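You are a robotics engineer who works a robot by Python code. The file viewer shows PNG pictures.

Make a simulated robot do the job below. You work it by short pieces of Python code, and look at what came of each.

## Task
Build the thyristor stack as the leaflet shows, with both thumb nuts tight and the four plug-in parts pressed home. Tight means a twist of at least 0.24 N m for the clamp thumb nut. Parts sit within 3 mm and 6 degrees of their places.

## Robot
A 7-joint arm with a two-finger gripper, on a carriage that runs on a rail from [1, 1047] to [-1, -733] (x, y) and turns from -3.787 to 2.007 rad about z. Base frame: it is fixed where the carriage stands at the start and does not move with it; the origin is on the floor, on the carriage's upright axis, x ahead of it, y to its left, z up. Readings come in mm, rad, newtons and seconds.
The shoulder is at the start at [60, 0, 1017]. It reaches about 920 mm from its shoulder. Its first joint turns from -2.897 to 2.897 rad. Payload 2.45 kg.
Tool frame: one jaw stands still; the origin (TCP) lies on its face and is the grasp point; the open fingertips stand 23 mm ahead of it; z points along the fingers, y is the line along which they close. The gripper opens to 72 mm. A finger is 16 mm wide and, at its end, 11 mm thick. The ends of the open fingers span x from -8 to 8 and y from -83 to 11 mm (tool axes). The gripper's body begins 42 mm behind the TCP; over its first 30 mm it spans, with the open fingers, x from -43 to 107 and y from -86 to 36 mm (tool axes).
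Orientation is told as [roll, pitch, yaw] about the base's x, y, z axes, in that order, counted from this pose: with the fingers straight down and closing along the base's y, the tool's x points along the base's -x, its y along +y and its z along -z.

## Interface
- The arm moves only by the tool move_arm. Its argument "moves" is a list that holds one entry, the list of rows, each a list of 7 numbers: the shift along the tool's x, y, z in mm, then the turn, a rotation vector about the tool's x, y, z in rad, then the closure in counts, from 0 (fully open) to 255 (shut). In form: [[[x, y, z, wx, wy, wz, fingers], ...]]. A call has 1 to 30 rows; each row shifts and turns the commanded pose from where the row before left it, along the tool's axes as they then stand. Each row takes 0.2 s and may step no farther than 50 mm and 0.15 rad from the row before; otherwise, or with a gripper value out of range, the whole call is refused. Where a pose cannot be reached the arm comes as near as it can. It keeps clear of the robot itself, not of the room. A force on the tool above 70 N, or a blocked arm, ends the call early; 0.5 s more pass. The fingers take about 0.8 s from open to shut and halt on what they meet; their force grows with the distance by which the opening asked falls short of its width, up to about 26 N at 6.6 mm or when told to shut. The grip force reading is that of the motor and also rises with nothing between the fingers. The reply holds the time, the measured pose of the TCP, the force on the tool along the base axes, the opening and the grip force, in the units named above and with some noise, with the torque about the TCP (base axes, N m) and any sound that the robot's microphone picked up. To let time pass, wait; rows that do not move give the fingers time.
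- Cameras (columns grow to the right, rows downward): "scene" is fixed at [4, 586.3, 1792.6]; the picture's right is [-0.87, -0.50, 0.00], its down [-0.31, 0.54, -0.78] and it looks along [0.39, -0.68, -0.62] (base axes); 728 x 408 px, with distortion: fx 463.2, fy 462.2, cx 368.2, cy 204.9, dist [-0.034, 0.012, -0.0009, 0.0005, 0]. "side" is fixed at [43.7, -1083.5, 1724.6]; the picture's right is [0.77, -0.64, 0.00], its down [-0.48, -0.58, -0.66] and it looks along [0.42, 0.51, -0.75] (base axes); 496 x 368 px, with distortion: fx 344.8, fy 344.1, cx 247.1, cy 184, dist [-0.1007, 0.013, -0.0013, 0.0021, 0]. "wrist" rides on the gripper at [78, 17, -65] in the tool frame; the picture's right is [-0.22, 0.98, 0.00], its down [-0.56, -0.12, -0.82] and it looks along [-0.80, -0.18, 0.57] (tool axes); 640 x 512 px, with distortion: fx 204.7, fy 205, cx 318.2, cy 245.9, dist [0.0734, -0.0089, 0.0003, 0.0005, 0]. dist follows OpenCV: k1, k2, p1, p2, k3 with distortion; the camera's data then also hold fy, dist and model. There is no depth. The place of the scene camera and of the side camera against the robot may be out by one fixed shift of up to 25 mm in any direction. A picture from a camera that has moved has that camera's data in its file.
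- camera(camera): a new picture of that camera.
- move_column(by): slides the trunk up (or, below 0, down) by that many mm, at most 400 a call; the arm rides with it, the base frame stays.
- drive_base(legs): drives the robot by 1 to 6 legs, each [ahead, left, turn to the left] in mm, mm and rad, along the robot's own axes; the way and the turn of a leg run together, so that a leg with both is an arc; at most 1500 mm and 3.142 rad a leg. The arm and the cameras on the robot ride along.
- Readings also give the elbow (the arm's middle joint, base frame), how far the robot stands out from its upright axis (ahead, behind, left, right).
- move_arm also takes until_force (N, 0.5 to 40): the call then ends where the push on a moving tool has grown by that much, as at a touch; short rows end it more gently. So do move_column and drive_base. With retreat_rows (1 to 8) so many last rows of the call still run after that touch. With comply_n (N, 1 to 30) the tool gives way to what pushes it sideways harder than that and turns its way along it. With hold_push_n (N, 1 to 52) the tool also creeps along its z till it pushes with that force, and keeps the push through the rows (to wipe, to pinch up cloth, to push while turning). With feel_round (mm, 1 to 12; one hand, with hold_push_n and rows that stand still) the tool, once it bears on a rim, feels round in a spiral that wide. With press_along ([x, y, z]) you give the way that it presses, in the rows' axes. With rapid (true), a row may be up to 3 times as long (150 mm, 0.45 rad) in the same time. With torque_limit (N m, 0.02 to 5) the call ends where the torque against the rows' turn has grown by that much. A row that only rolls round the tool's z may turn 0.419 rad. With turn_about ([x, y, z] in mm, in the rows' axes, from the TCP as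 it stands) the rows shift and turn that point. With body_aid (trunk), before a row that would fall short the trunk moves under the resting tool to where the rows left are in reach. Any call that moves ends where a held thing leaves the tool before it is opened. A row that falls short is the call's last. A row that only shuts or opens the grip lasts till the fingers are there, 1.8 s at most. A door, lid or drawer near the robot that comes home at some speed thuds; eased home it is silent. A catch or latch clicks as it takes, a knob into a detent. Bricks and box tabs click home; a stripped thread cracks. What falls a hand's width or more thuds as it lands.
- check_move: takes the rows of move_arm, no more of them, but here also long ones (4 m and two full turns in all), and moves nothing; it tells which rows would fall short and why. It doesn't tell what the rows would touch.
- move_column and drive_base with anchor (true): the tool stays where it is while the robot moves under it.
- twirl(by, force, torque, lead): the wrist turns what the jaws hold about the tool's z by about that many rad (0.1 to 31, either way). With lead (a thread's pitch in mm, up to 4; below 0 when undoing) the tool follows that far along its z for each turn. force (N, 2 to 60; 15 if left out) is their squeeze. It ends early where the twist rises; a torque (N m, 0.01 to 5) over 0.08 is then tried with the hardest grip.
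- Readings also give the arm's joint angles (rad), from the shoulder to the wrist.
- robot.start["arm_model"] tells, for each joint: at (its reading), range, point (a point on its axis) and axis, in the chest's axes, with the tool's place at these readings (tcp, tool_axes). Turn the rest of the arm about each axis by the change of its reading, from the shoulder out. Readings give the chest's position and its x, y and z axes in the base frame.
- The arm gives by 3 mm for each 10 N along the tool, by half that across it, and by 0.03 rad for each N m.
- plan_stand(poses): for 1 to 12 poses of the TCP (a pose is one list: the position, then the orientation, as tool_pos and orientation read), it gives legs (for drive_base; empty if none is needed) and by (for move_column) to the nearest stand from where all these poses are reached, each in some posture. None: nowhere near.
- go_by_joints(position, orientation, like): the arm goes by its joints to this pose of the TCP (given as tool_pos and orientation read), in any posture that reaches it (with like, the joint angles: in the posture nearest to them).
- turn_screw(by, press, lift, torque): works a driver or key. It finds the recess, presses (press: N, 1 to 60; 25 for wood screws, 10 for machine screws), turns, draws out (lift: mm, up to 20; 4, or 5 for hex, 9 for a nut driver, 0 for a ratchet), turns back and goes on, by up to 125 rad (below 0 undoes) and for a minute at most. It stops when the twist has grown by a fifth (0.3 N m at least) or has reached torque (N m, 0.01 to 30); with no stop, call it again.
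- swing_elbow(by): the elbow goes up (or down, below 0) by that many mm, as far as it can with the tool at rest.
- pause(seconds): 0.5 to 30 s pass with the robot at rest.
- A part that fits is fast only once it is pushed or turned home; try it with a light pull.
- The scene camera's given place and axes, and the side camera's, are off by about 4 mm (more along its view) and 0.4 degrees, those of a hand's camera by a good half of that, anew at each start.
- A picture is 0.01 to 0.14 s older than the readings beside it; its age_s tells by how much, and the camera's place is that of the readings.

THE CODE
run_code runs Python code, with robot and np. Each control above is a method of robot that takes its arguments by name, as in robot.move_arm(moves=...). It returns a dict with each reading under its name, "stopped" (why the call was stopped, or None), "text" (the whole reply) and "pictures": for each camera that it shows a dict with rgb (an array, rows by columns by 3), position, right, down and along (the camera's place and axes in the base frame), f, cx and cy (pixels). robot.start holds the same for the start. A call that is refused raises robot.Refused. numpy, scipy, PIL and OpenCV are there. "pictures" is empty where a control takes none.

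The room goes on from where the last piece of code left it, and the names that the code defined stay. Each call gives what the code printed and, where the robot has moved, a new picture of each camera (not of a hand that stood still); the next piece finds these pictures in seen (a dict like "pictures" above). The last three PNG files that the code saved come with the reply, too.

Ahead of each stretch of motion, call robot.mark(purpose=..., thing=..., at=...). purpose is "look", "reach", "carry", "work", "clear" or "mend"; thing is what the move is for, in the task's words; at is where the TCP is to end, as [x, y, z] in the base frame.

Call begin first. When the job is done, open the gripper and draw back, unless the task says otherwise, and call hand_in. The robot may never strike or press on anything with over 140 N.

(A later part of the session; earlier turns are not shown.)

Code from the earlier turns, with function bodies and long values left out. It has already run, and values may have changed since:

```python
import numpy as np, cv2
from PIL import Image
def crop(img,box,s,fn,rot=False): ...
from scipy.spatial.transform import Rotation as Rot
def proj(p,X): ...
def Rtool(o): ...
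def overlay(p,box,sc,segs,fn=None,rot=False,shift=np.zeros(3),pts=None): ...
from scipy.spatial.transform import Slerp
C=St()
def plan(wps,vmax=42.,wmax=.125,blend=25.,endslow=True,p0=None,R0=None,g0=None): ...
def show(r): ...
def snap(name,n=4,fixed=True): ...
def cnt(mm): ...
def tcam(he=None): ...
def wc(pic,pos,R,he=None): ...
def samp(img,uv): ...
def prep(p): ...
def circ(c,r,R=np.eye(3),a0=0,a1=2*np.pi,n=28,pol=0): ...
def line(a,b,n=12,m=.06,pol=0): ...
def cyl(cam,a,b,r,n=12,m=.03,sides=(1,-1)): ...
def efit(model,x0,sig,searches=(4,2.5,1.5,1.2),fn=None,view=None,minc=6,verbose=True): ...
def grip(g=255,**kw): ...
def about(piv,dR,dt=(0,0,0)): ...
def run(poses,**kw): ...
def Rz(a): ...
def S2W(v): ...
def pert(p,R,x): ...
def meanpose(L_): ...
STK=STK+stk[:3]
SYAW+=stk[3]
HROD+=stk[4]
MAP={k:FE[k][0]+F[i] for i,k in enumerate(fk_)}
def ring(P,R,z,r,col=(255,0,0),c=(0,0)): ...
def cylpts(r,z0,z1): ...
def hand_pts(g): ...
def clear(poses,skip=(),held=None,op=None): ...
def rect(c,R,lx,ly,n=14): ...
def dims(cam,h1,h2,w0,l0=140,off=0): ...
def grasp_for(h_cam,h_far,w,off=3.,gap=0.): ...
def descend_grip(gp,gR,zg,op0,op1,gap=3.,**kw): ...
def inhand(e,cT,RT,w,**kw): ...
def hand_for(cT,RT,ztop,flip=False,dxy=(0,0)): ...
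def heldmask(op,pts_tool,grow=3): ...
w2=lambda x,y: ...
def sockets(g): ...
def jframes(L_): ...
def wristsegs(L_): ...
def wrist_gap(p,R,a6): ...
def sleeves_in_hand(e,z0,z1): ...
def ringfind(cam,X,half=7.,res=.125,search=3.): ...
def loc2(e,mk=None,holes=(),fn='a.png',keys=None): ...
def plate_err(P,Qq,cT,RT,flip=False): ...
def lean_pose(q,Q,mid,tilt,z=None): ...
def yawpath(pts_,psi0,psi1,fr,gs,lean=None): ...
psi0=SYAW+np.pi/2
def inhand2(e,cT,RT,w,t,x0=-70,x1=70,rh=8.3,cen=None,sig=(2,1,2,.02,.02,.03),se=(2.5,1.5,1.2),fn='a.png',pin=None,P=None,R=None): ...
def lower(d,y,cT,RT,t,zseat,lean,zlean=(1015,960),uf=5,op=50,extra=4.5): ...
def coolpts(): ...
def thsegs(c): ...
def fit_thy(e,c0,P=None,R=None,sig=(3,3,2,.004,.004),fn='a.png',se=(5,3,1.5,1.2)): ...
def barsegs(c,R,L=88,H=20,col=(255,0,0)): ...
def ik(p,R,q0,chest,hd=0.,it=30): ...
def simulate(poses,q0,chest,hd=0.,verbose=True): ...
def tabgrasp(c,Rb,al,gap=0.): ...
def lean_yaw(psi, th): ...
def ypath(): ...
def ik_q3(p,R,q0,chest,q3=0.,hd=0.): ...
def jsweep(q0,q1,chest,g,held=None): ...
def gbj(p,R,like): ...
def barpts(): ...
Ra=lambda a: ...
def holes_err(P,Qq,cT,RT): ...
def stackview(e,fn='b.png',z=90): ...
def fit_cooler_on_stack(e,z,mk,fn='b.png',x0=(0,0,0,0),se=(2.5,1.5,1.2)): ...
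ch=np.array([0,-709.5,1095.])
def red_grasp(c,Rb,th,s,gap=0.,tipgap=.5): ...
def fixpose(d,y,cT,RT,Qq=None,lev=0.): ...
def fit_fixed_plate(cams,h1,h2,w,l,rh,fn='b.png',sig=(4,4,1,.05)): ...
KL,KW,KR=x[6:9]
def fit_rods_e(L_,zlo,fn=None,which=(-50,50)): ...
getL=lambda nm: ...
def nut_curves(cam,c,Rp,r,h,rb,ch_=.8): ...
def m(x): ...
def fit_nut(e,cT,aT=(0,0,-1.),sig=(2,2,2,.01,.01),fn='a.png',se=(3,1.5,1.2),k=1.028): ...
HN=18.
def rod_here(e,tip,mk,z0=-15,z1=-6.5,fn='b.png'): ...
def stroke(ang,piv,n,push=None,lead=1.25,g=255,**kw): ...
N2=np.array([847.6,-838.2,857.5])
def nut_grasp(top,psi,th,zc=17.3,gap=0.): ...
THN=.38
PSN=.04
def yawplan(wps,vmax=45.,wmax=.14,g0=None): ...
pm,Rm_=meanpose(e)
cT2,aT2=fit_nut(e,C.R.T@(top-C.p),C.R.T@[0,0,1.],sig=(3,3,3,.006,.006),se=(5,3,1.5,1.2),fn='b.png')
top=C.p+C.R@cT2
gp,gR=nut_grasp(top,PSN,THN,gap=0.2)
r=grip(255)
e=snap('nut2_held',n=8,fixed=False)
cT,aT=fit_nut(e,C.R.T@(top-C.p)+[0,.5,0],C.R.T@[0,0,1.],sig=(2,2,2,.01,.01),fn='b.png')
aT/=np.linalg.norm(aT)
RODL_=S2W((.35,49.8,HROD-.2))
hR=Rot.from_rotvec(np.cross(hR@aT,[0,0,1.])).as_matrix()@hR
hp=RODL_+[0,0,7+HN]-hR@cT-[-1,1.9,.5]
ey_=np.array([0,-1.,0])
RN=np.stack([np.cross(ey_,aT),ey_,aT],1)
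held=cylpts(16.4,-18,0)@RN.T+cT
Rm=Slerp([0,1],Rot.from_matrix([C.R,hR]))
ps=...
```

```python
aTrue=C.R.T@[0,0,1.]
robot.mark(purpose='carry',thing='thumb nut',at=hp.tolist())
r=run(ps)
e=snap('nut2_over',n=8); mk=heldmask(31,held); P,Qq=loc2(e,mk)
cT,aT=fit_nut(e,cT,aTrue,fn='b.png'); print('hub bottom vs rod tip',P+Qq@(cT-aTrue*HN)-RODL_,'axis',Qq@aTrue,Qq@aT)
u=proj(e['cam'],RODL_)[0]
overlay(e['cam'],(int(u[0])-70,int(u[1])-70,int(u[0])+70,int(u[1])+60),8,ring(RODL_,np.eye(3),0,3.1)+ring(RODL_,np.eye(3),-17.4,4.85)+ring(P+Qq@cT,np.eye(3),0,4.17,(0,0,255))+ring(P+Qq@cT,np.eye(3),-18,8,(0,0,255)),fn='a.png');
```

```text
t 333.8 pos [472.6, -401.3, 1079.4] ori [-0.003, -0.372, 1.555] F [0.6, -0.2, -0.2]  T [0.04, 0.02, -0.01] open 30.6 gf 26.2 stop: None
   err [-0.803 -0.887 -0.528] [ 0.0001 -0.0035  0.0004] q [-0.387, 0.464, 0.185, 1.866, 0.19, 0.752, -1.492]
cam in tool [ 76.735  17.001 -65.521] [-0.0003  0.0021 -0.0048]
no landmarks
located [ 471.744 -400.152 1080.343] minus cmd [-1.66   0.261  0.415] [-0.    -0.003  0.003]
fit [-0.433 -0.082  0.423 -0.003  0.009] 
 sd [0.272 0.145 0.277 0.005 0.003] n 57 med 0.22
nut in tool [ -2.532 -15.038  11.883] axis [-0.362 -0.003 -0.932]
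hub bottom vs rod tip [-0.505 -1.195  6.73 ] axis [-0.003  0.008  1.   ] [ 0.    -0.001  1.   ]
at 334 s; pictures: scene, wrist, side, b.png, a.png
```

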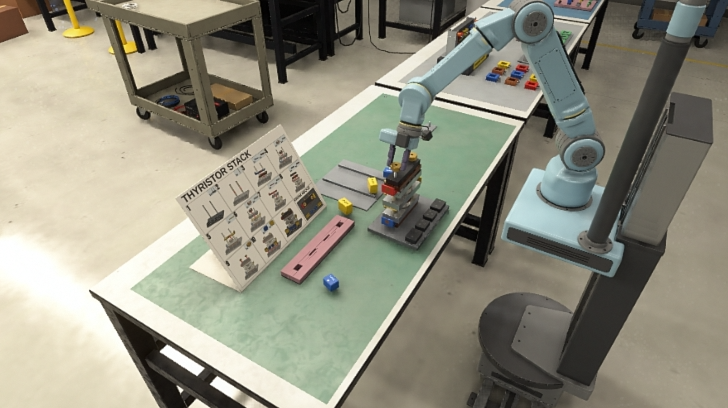

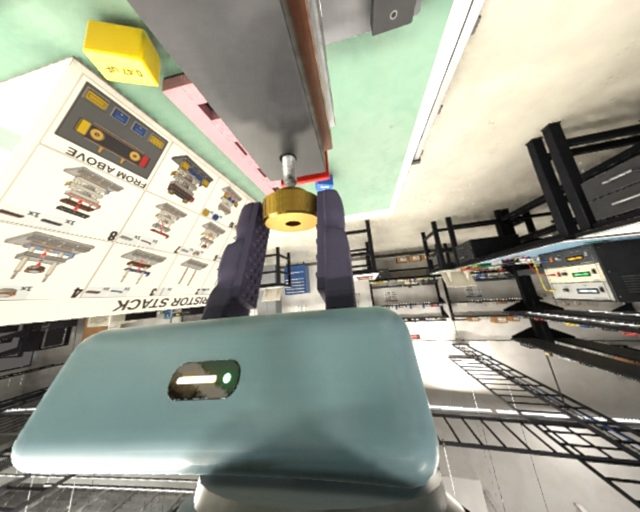

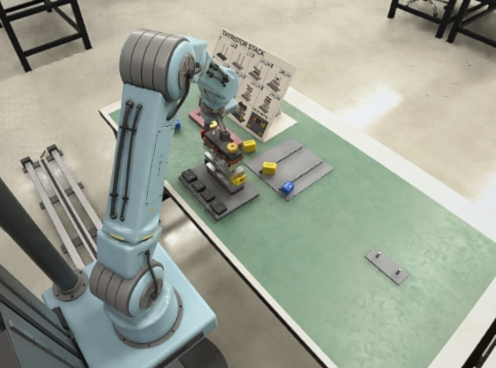

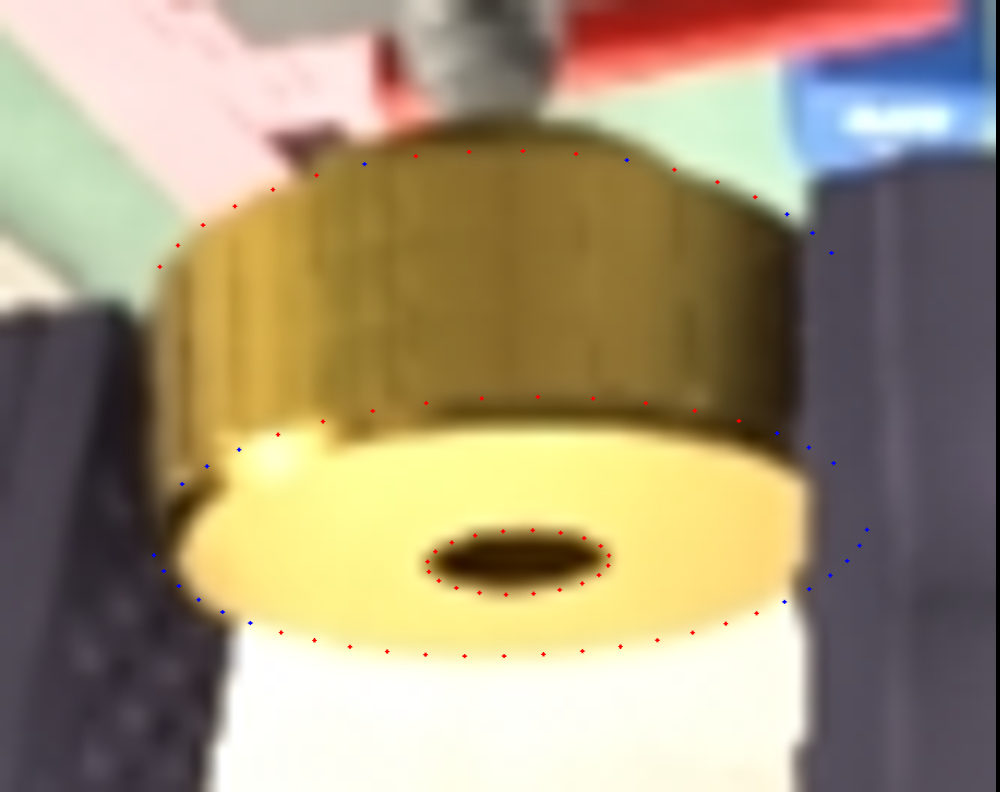

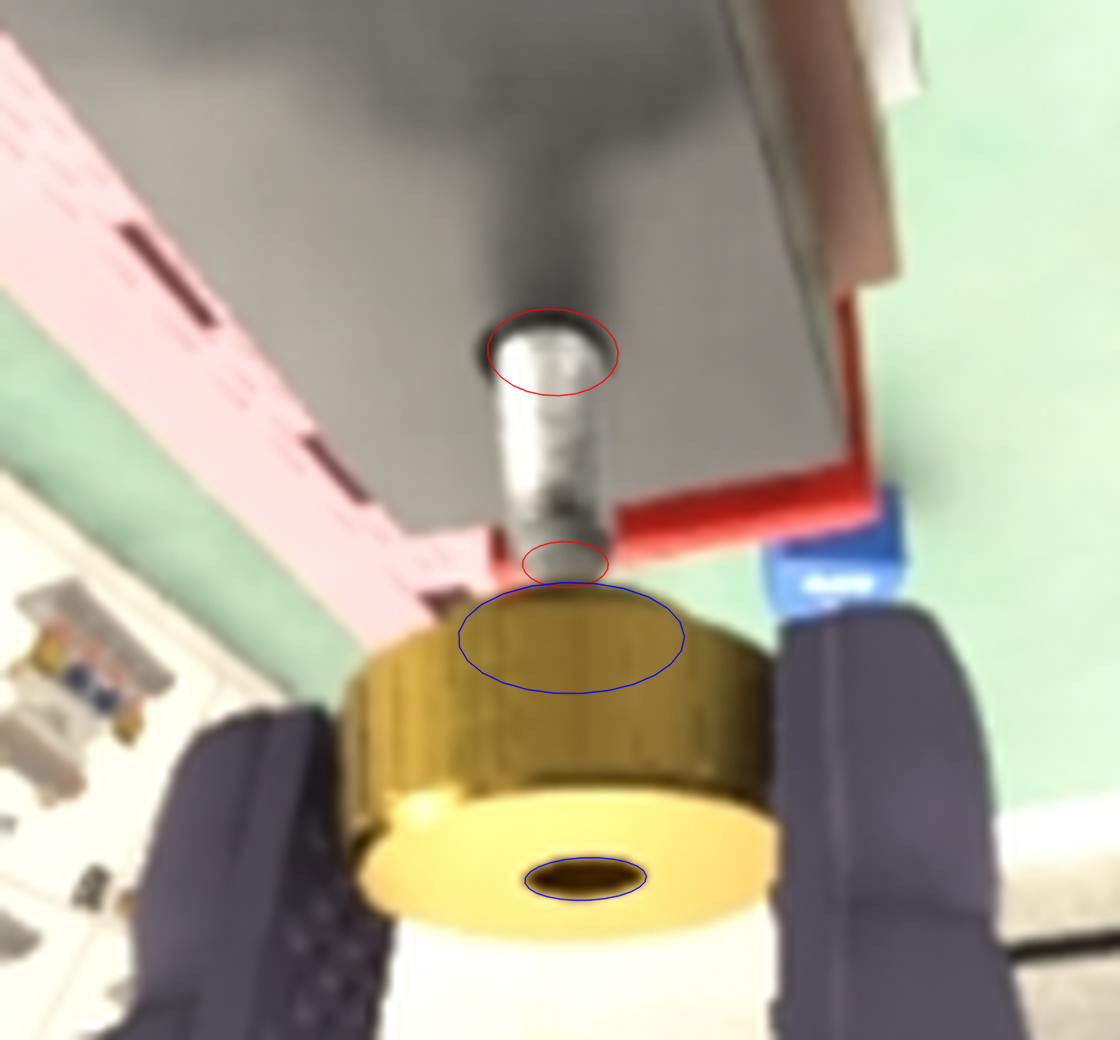

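```python
def loc_bar(e,mk,rod=50,fn='a.png',ends=(1,),tipvis=True,ring_keys=()):
    p_,R_=meanpose(e); p_=p_+[-.4,1.0,.3]; prep(e['w'])
    def m(x):
        cam=wc(e['w'],*pert(p_,R_,x[:6])); Rb=Rz(SYAW+x[8]); c=S2W((x[6],x[7],168)); W_=lambda a,b:c+Rb@[a,b,0]; w2=KW/2; l2=KL/2
        cs=[line(W_(s*w2,-l2),W_(s*w2,l2),40) for s in (1,-1)]+[line(W_(-w2,s*l2),W_(w2,s*l2),16) for s in ends]
        o=S2W((0,rod,0)); v=cam['position']-o; a=np.arctan2(v[1],v[0])
        cs+=[circ(W_(0,rod),4.9,a0=a-1.5,a1=a+1.5,n=12,pol=0)]
        if tipvis: cs+=cyl(cam,o+[0,0,171],o+[0,0,183],3.88,10)
        for k in ring_keys: cs.append(circ(MAP[k],2.5,n=12))
        return [(cam,cs,mk)]
    x=efit(m,np.zeros(9),[1.2,1.2,.8,.002,.002,.002,.5,.5,.005],searches=(2,1.2,.8),fn=fn)
    e['P'],e['Q']=pert(p_,R_,x[:6]); e['cam']=wc(e['w'],e['P'],e['Q']); print('located',e['P'],'minus cmd',e['P']-C.p); return e['P'],e['Q']
P,Qq=loc_bar(e,mk,ring_keys=('s1a',))
print(proj(e['cam'],MAP['s1a']),ringfind(e['cam'],MAP['s1a'],half=6,search=2.5))
print('hub bottom vs rod tip',P+Qq@(cT-aTrue*HN)-S2W((0,50,HROD)))
t0=tcam(); camT=dict(e['w'],position=t0['position'],right=t0['right'],down=t0['down'],along=t0['along'])
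v=RN.T@(camT['position']-cT); a=np.arctan2(v[1],v[0])
x=efit(lambda x:[(camT,[circ(cT-aT*x[1],x[0],RN,a-.9,a+.9,18)],None)],[9.5,17],[1.5,1.5],searches=(1.5,1,.8),fn='b.png')
```

```text
fit [-0.085  1.625 -1.706  0.001  0.002  0.001 -0.126 -0.498 -0.004] 
 sd [0.136 0.327 0.095 0.001 0.001 0.002 0.16  0.251 0.002] n 78 med 0.13
located [ 471.926 -398.173 1078.377] minus cmd [-1.477  2.24  -1.551]
[[393.886  13.187]] (None, 0)
hub bottom vs rod tip [-0.005  0.598  4.553]
fit [ 9.582 17.155] 
 sd [0.433 0.297] n 18 med 0.08
at 334 s; pictures: a.png, b.png
```

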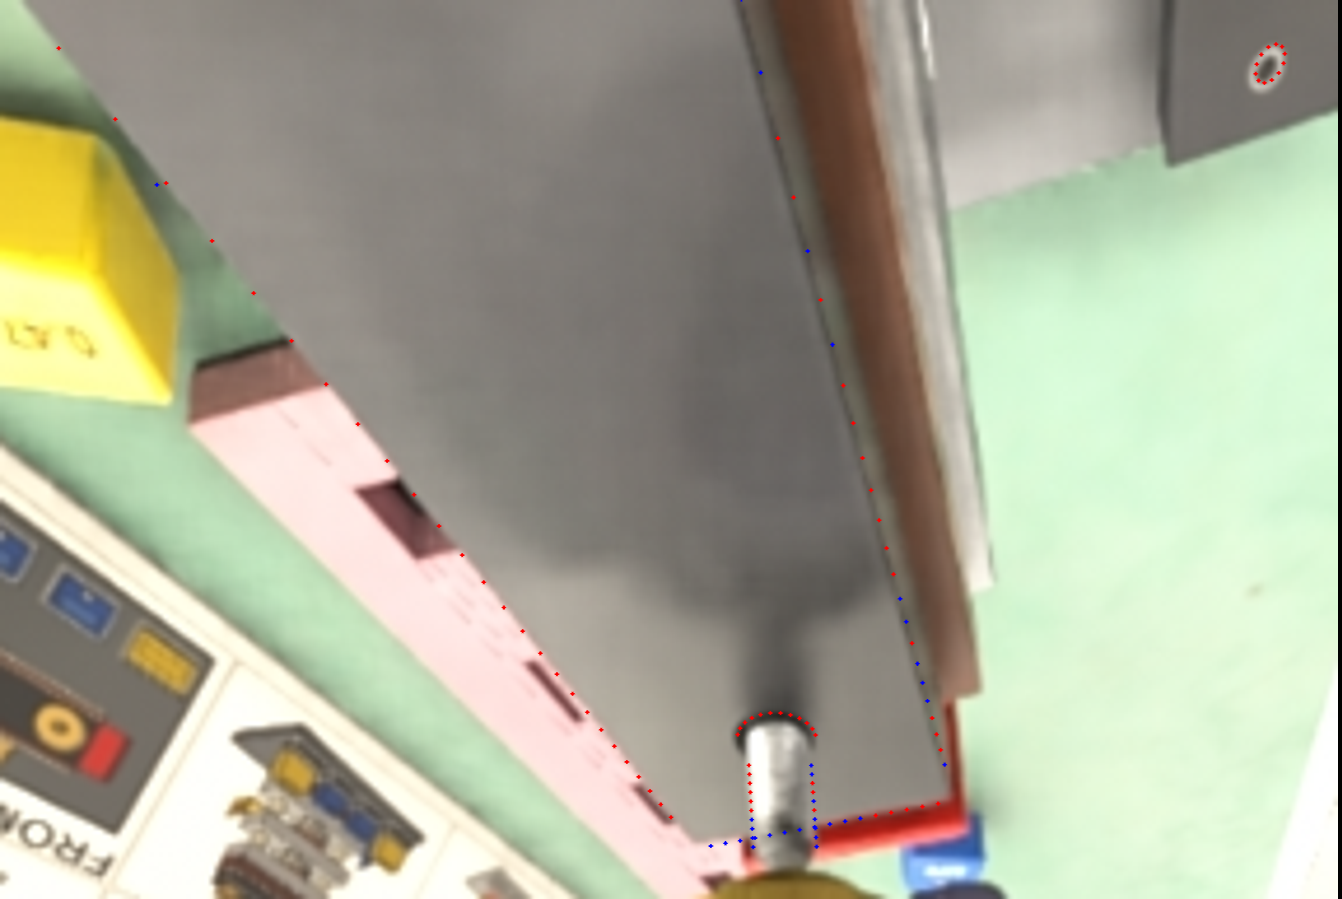

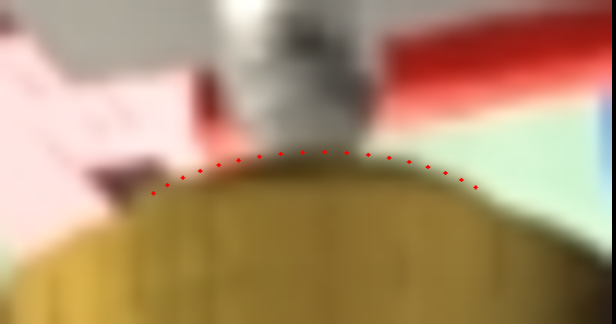

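```python
HN=17.2
qb,Qb=about(C.p+C.R@cT,Rot.from_rotvec([.005,.002,0]).as_matrix(),[.55,-.2,0]); z0=C.p[2]
robot.mark(purpose='carry',thing='thumb nut',at=[qb[0],qb[1],z0-20])
ps=[(np.r_[qb[:2],z0-dz],Qb,255) for dz in (2,4.5,6.5,8,9.5,11,13,15,17.5,20,22,24)]
r=run(ps,until_force=6)
e=snap('nut2_touch',n=8); pm,Rm_=meanpose(e)
cT,aT=fit_nut(e,cT,aTrue,fn='b.png'); print('nut top above base',(pm+Rm_@cT-STK),'sunk',z0-pm[2])
crop(e['w']['rgb'],(220,120,370,260),7,'a.png')
```

```text
t 335.6 pos [473.1, -402.3, 1071.2] ori [0.002, -0.381, 1.553] F [-0.2, -0.5, 1.1]  T [-0.01, -0.01, 0.01] open 30.6 gf 25.7 stop: stopped in row 7: the force on the tool changed by as much as was asked; the commanded pose now lies on the row's line, as far along as the tool got
   >> ['']
   cmd now [ 473.974 -400.664 1071.2  ]
cam in tool [ 78.98   17.196 -65.321] [-0.0016  0.0043 -0.0016]
fit [-0.118 -0.066  0.13  -0.004  0.013] 
 sd [0.26  0.137 0.268 0.005 0.003] n 57 med 0.19
nut in tool [ -2.65  -15.104  12.013] axis [-0.359 -0.004 -0.934]
nut top above base [  1.823  46.24  200.577] sunk 8.977471691985329
at 336 s; pictures: scene, wrist, side, b.png, a.png
```

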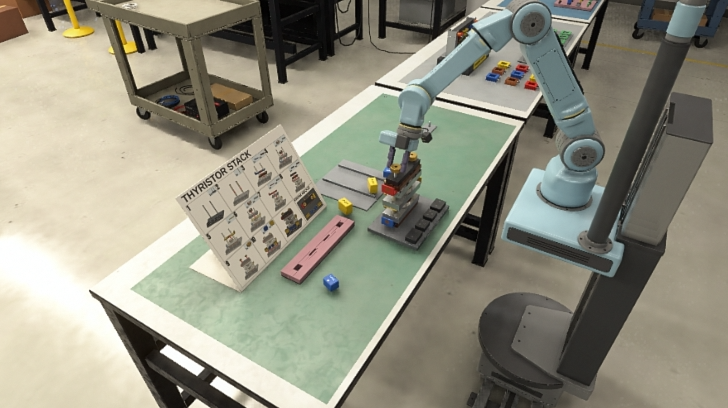

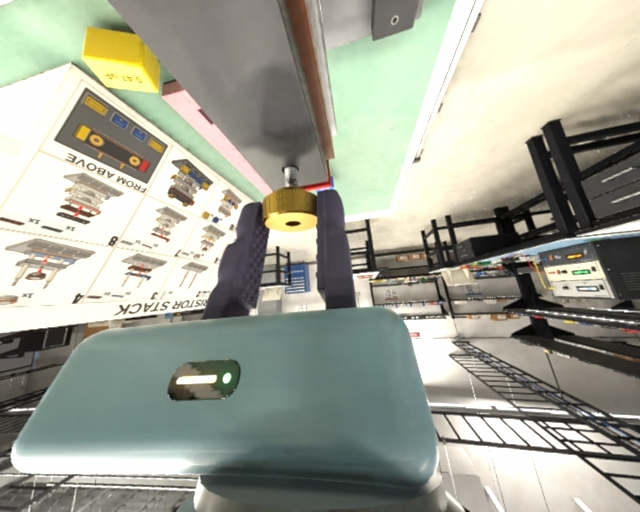

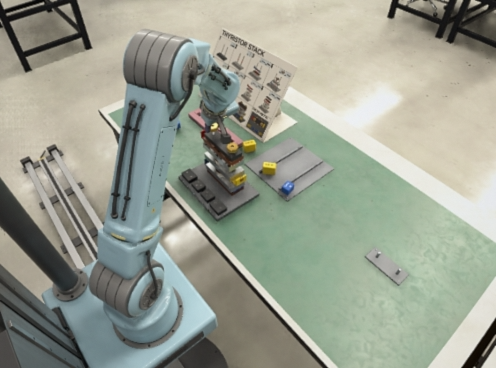

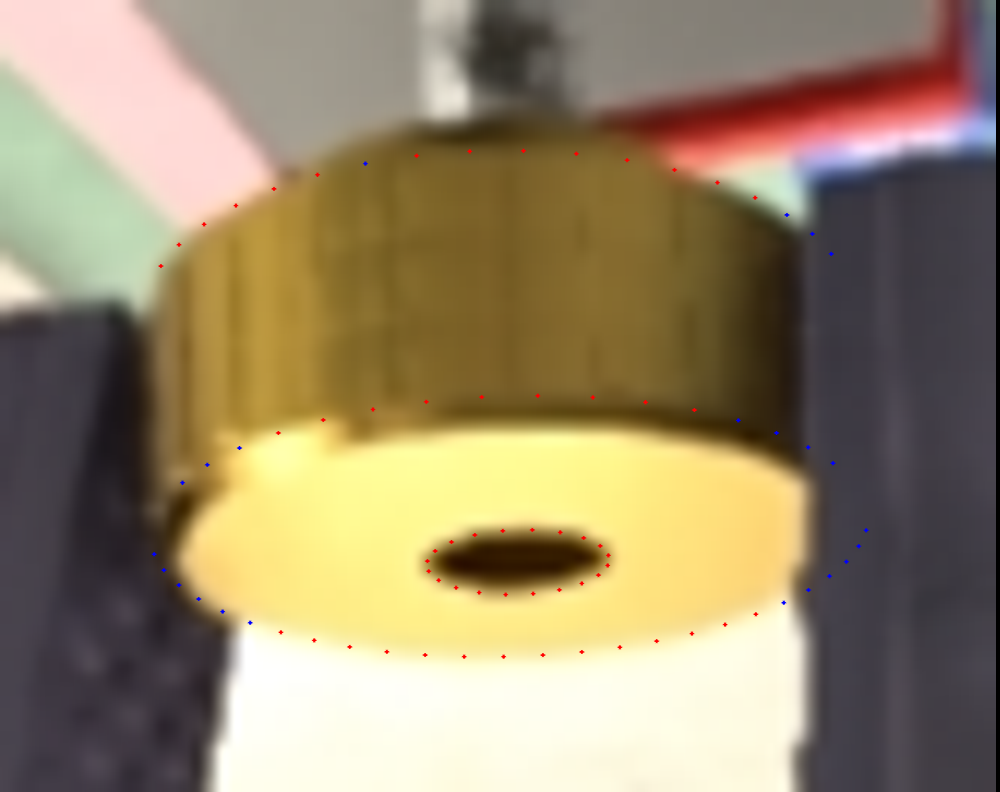

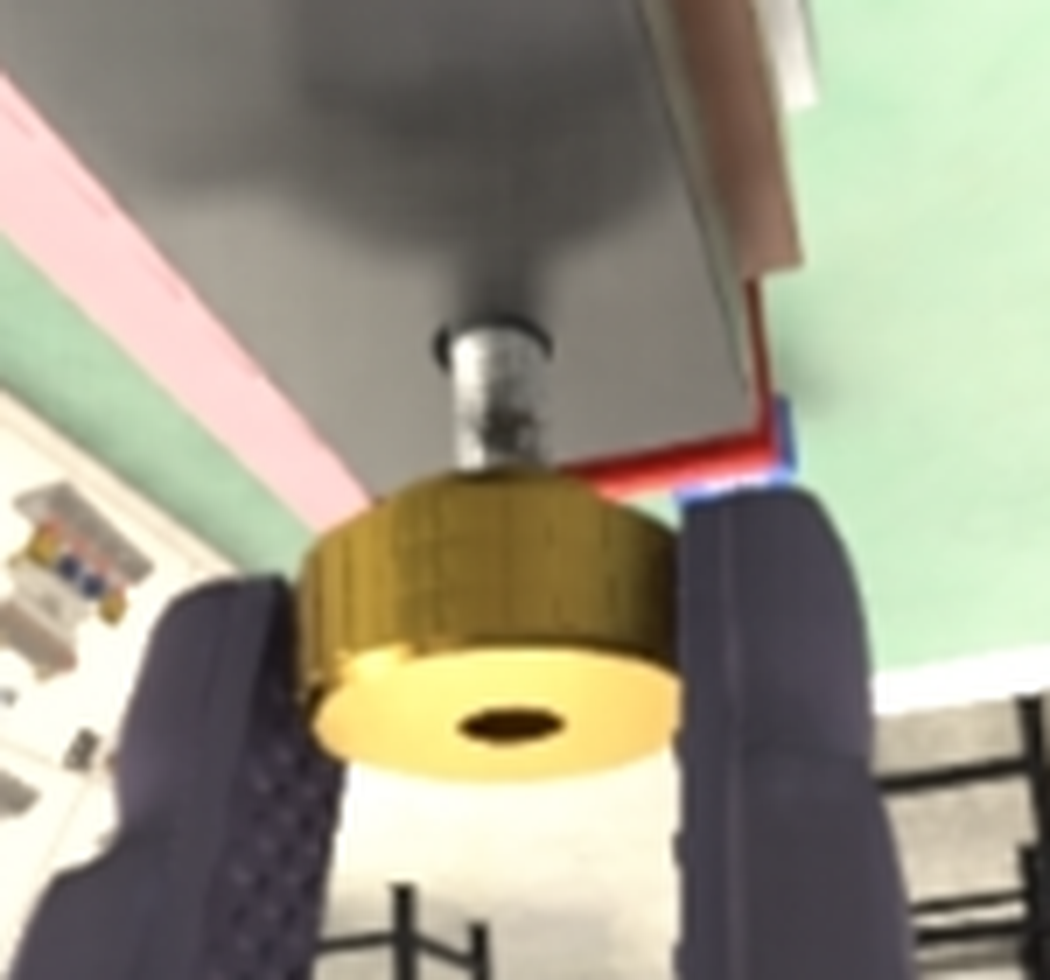

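```python
def cone(ang,piv,ax,n,push,**kw):
    rows=[[0,0,0]+[float(v) for v in ax*ang/n]+[255] for i in range(n)]
    pw=C.p+C.R@piv; R0_=C.R.copy()
    r=robot.move_arm(moves=[rows],turn_about=[float(v) for v in piv],hold_push_n=push,press_along=[float(v) for v in ax],**kw); show(r)
    if r['stopped']: print('STOPPED'); return r
    C.R=R0_@Rot.from_rotvec(ax*ang).as_matrix(); C.p=pw-C.R@piv; C.p[2]=r['tool_pos'][2]-.3*push
    print('   err',np.array(r['tool_pos'])-C.p,Rot.from_matrix(Rtool(r['orientation'])@C.R.T).as_rotvec(),'q',r['joint angles']); return r
axd=C.R.T@[0,0,-1.]; pivN=cT-aTrue*9
pw=C.p+C.R@pivN
pss=[(pw-Rz(-a)@C.R@pivN-[0,0,12],Rz(-a)@C.R,255) for a in np.linspace(0,1.6,12)]; clear(pss,op=31); simulate(pss,C.last['joint angles'],ch)
robot.mark(purpose='work',thing='thumb nut',at=pss[-1][0].tolist())
r=cone(1.6,pivN,axd,12,5,torque_limit=.2)
e=snap('nut2_s1',n=6); pm,Rm_=meanpose(e)
cT,aT=fit_nut(e,cT,aTrue,fn='b.png'); print('nut top above base',(pm+Rm_@cT-STK))
crop(e['w']['rgb'],(220,120,370,260),7,'a.png')
```

```text
clear: [(('fixed', 'rod'), 8.6), (('moving', 'rod'), 13.5), (('cam', 'rod'), 34.4), (('strut', 'rod'), 40.8), (('body', 'rod'), 46.8)]
q end [-1.327  0.654 -0.827  1.846  0.257  0.642  0.236] min [-1.327  0.456 -0.827  1.846  0.219  0.448 -1.5  ] max [-0.382  0.654  0.198  1.955  0.315  0.702  0.236] err 0.0 arm-rod 122.4 end 134.3
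t 338.5 pos [482.4, -379.7, 1072.2] ori [0.003, -0.38, -0.05] F [-1.2, 0.6, 5.2]  T [-0.01, 0.01, -0.01] open 30.6 gf 26.6 stop: None
   >> ["joints allow a turn about the tool's z of: [4.538, -4.189]"]
   err [-0.591 -0.983  1.5  ] [-0.    -0.003 -0.002] q [-1.304, 0.614, -0.792, 1.841, 0.164, 0.654, 0.302]
cam in tool [ 77.784  17.004 -64.721] [-0.0008  0.0032 -0.0008]
fit [ 0.6    0.208 -0.627  0.008  0.01 ] 
 sd [0.301 0.154 0.307 0.005 0.004] n 54 med 0.24
nut in tool [ -2.049 -14.896  11.386] axis [-0.362  0.008 -0.932]
nut top above base [  1.654  47.649 201.929]
at 339 s; pictures: scene, wrist, side, b.png, a.png
```

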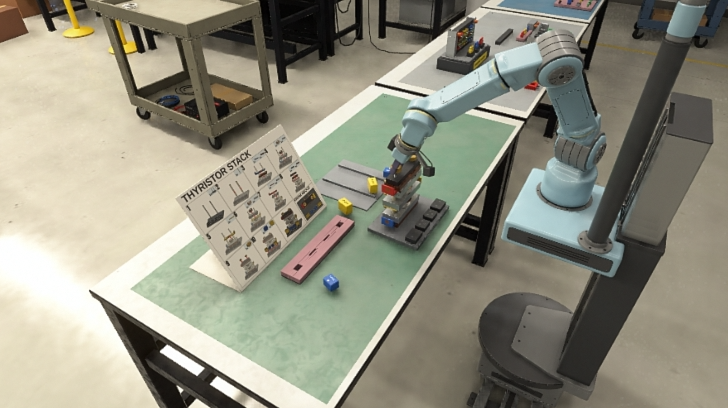

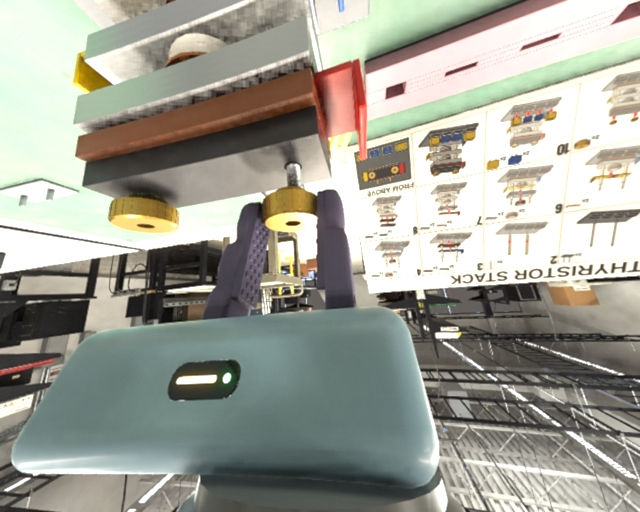

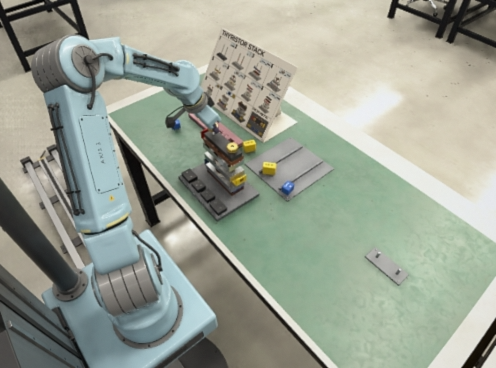

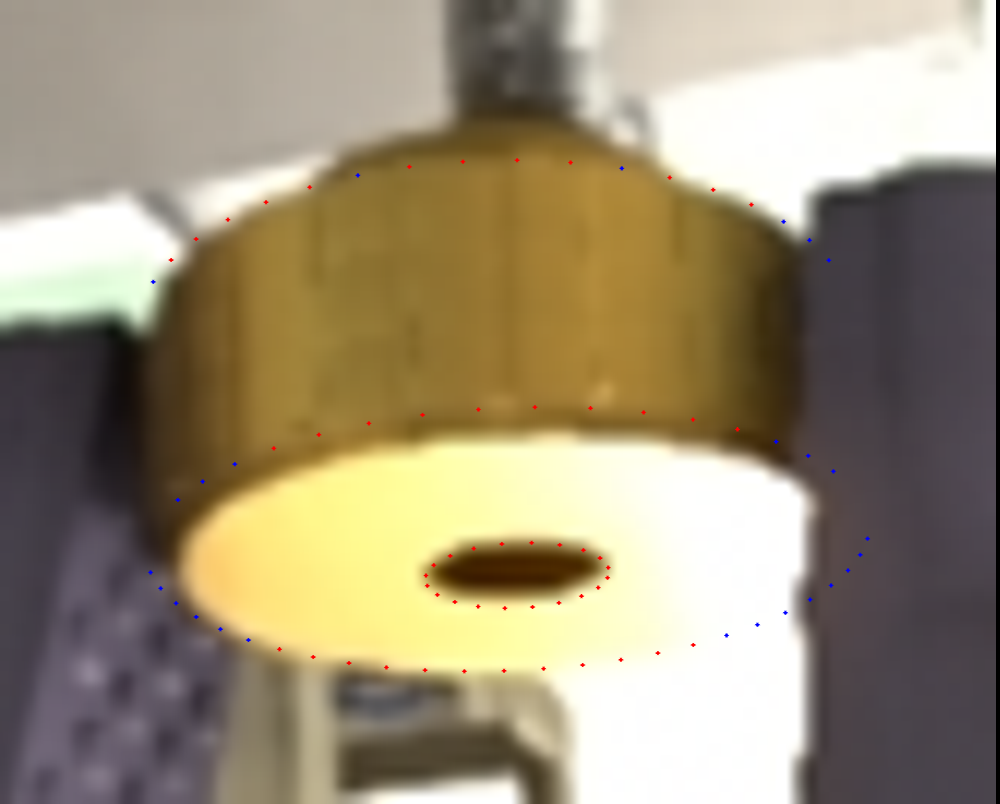

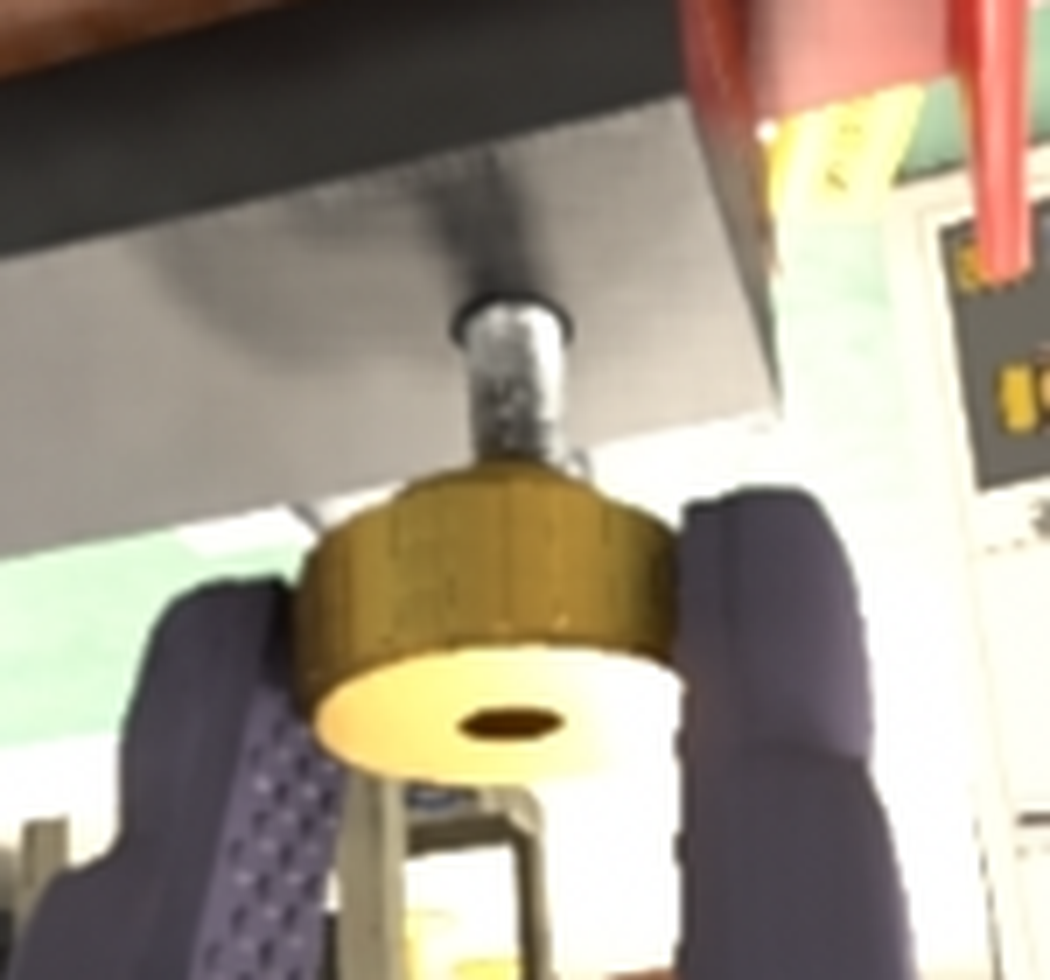

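```python
def lateral_profile(e,cT,aT,depths,half=13):
    """sample the picture along tool y through the nut's axis at given depths below the nut's top"""
    t0=tcam(); cam=dict(e['w'],position=t0['position'],right=t0['right'],down=t0['down'],along=t0['along']); I=prep(e['w'])
    ys=np.arange(-half,half+.01,.1); out=[]
    for dpt in depths:
        c=cT-aT*dpt; v=c-cam['position']; u=np.cross(aT,v); u/=np.linalg.norm(u); u*=np.sign(u[1])
        out.append(samp(I,proj(cam,c+ys[:,None]*u)))
    return ys,np.array(out),u
ims=[]
for nm in ('nut2_over','nut2_touch','nut2_s1'):
    L_=getL(nm); c_,a_=fit_nut(L_,cT,aTrue,fn=None)
    c_=c_+(c_-tcam()['position'])*((-15.2-c_[1])/(c_[1]-17))
    ys,im,u=lateral_profile(L_,c_,aTrue,np.arange(10,45,.1)); print(nm,c_,'u world',Rtool(L_['r']['orientation'])@u)
    im=cv2.resize(np.clip(im,0,255).astype(np.uint8),None,fx=2,fy=2)
    for yy in (-3.9,0,3.9): 
        X=int((yy+13)*20+1); im[::6,X]=(255,0,0); im[1::6,X]=(255,0,0)
    ims.append(np.pad(im,((0,0),(0,6),(0,0))))
Image.fromarray(np.hstack(ims)).save('a.png')
```

```text
fit [-0.478 -0.14   0.492 -0.003  0.009] 
 sd [0.272 0.145 0.277 0.005 0.003] n 57 med 0.22
nut in tool [ -2.527 -15.036  11.878] axis [-0.362 -0.003 -0.932]
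nut2_over [ -2.943 -15.201  12.262] u world [-0.949  0.315 -0.005]
fit [-0.578 -0.199  0.603 -0.004  0.013] 
 sd [0.26  0.137 0.268 0.005 0.003] n 57 med 0.17
nut in tool [ -2.627 -15.095  11.989] axis [-0.359 -0.004 -0.933]
nut2_touch [ -2.894 -15.201  12.235] u world [-0.949  0.315  0.002]
fit [ 0.061  0.028 -0.062  0.008  0.01 ] 
 sd [0.302 0.154 0.307 0.005 0.004] n 54 med 0.24
nut in tool [ -1.988 -14.868  11.324] axis [-0.362  0.008 -0.932]
nut2_s1 [ -2.827 -15.203  12.097] u world [0.345 0.938 0.003]
at 339 s; pictures: a.png
```

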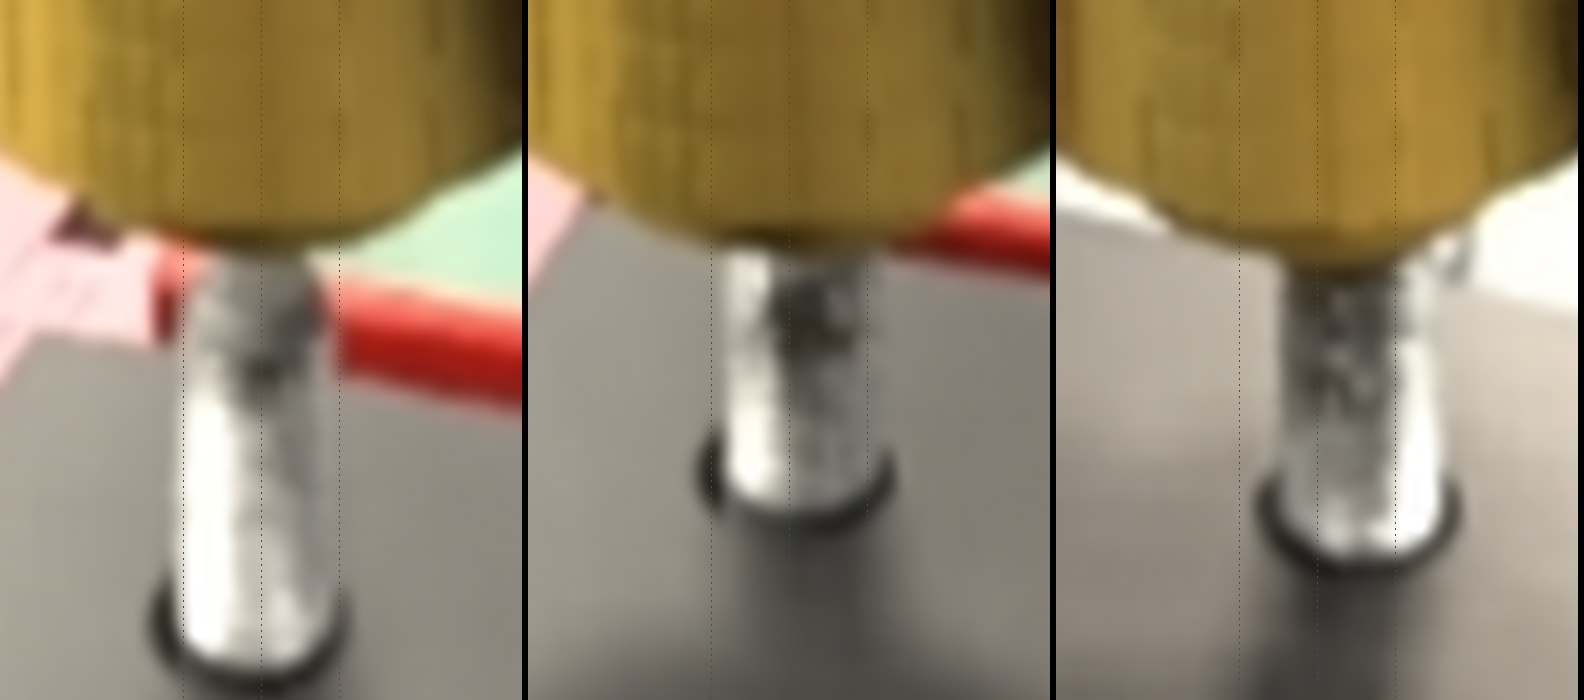

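```python
robot.mark(purpose='mend',thing='thumb nut',at=(C.p+[.35,2.2,-11]).tolist())
b=C.p+[.35,2.2,0]; z0=C.p[2]+1.5
ps=[(np.r_[(C.p[:2]+b[:2])/2,z0+.8],C.R.copy(),255),(np.r_[b[:2],z0+.8],C.R.copy(),255)]
r=run(ps)
e=snap('nut2_shift',n=6,fixed=False)
c_,a_=fit_nut(e,cT,aTrue,fn=None); c_=c_+(c_-tcam()['position'])*((-15.2-c_[1])/(c_[1]-17))
def show_lat(e,c_,fn='a.png'):
    ys,im,u=lateral_profile(e,c_,aTrue,np.arange(10,45,.1)); im=cv2.resize(np.clip(im,0,255).astype(np.uint8),None,fx=2,fy=2)
    for yy in (-3.9,0,3.9): 
        X=int((yy+13)*20+1); im[::6,X]=(255,0,0); im[1::6,X]=(255,0,0)
    Image.fromarray(im).save(fn)
show_lat(e,c_)
```

```text
t 339.1 pos [482.9, -378.8, 1073.1] ori [0.003, -0.378, -0.049] F [0.4, -0.2, -0.7]  T [0.01, 0.0, -0.02] open 30.6 gf 26.0 stop: None
   err [-0.441 -2.283  0.1  ] [-0.0001 -0.0012 -0.0014] q [-1.302, 0.614, -0.792, 1.834, 0.162, 0.663, 0.302]
cam in tool [ 78.505  18.17  -64.797] [-0.0008  0.003  -0.0019]
fit [-0.055  0.025 -0.003  0.007  0.014] 
 sd [0.285 0.156 0.295 0.006 0.004] n 53 med 0.23
nut in tool [ -2.104 -14.871  11.383] axis [-0.358  0.007 -0.934]
at 339 s; pictures: scene, wrist, side, a.png
```

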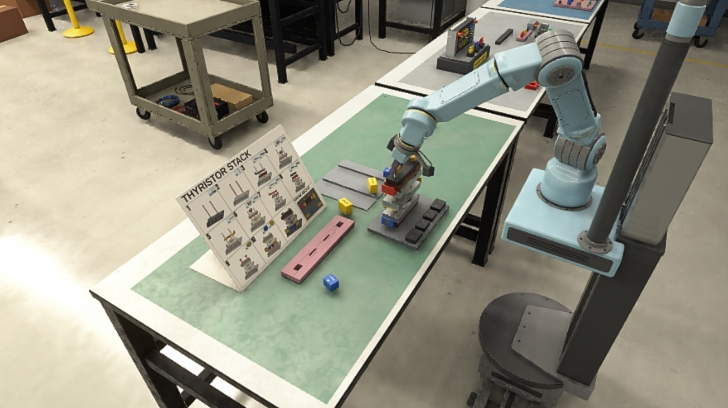

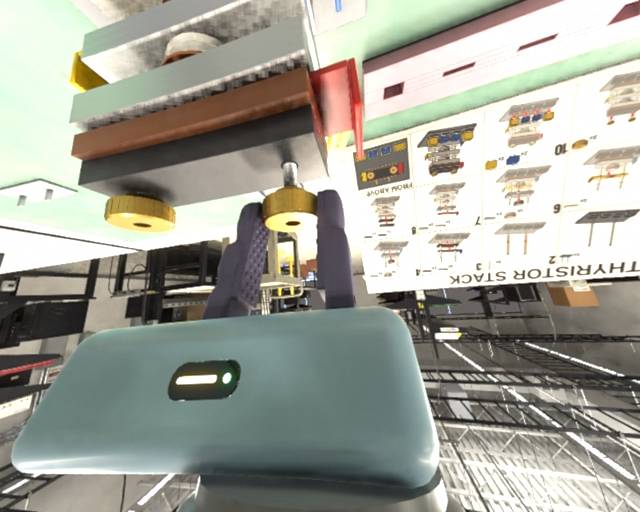

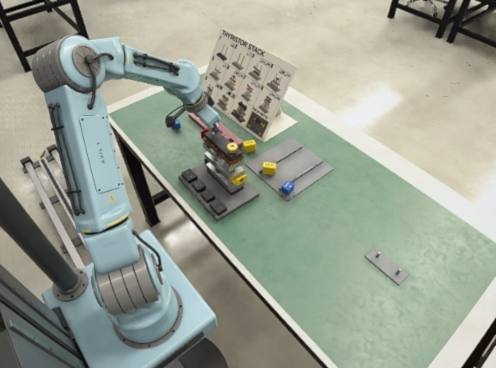

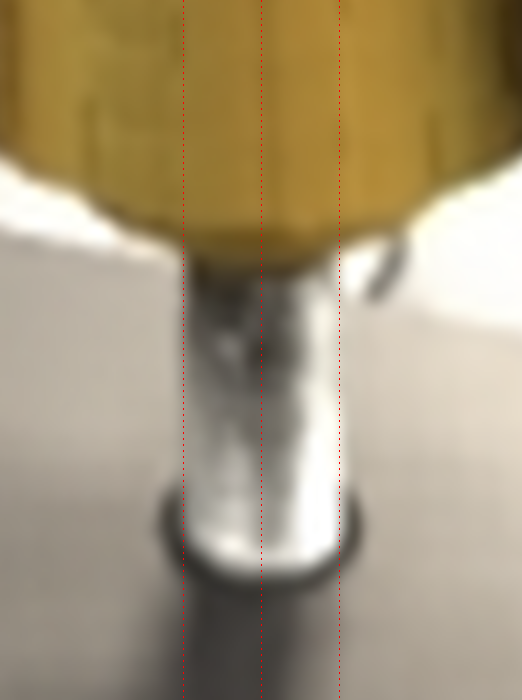

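```python
z0=C.p[2]; b=C.p.copy()
ps=[(np.r_[b[:2],z0-dz],C.R.copy(),255) for dz in (1.2,2.5,4,6,8.5,11,13,14.5,16,17.5)]
r=run(ps,until_force=6)
e=snap('nut2_down',n=8); pm,Rm_=meanpose(e)
c_,a_=fit_nut(e,cT,aTrue,fn=None); c_=c_+(c_-tcam()['position'])*((-15.2-c_[1])/(c_[1]-17)); print('nut top above base',(pm+Rm_@c_-STK)); show_lat(e,c_)
crop(e['w']['rgb'],(70,130,370,260),5,'b.png',rot=True)
```

```text
t 341.5 pos [481.7, -378.1, 1060.1] ori [0.003, -0.377, -0.05] F [-4.7, 1.4, -0.4]  T [0.05, 0.09, -0.06] open 30.6 gf 26.0 stop: stopped in row 9: the force on the tool changed by as much as was asked; the commanded pose now lies on the row's line, as far along as the tool got
   >> ['']
   cmd now [ 483.341 -376.517 1060.1  ]
cam in tool [ 78.495  18.069 -65.227] [ 0.0002  0.0037 -0.0014]
fit [0.262 0.112 0.123 0.001 0.005] 
 sd [0.28  0.153 0.291 0.006 0.004] n 55 med 0.28
nut in tool [ -1.787 -14.784  11.509] axis [-0.366  0.001 -0.931]
nut top above base [  1.64   49.429 189.176]
at 341 s; pictures: scene, wrist, side, a.png, b.png
```

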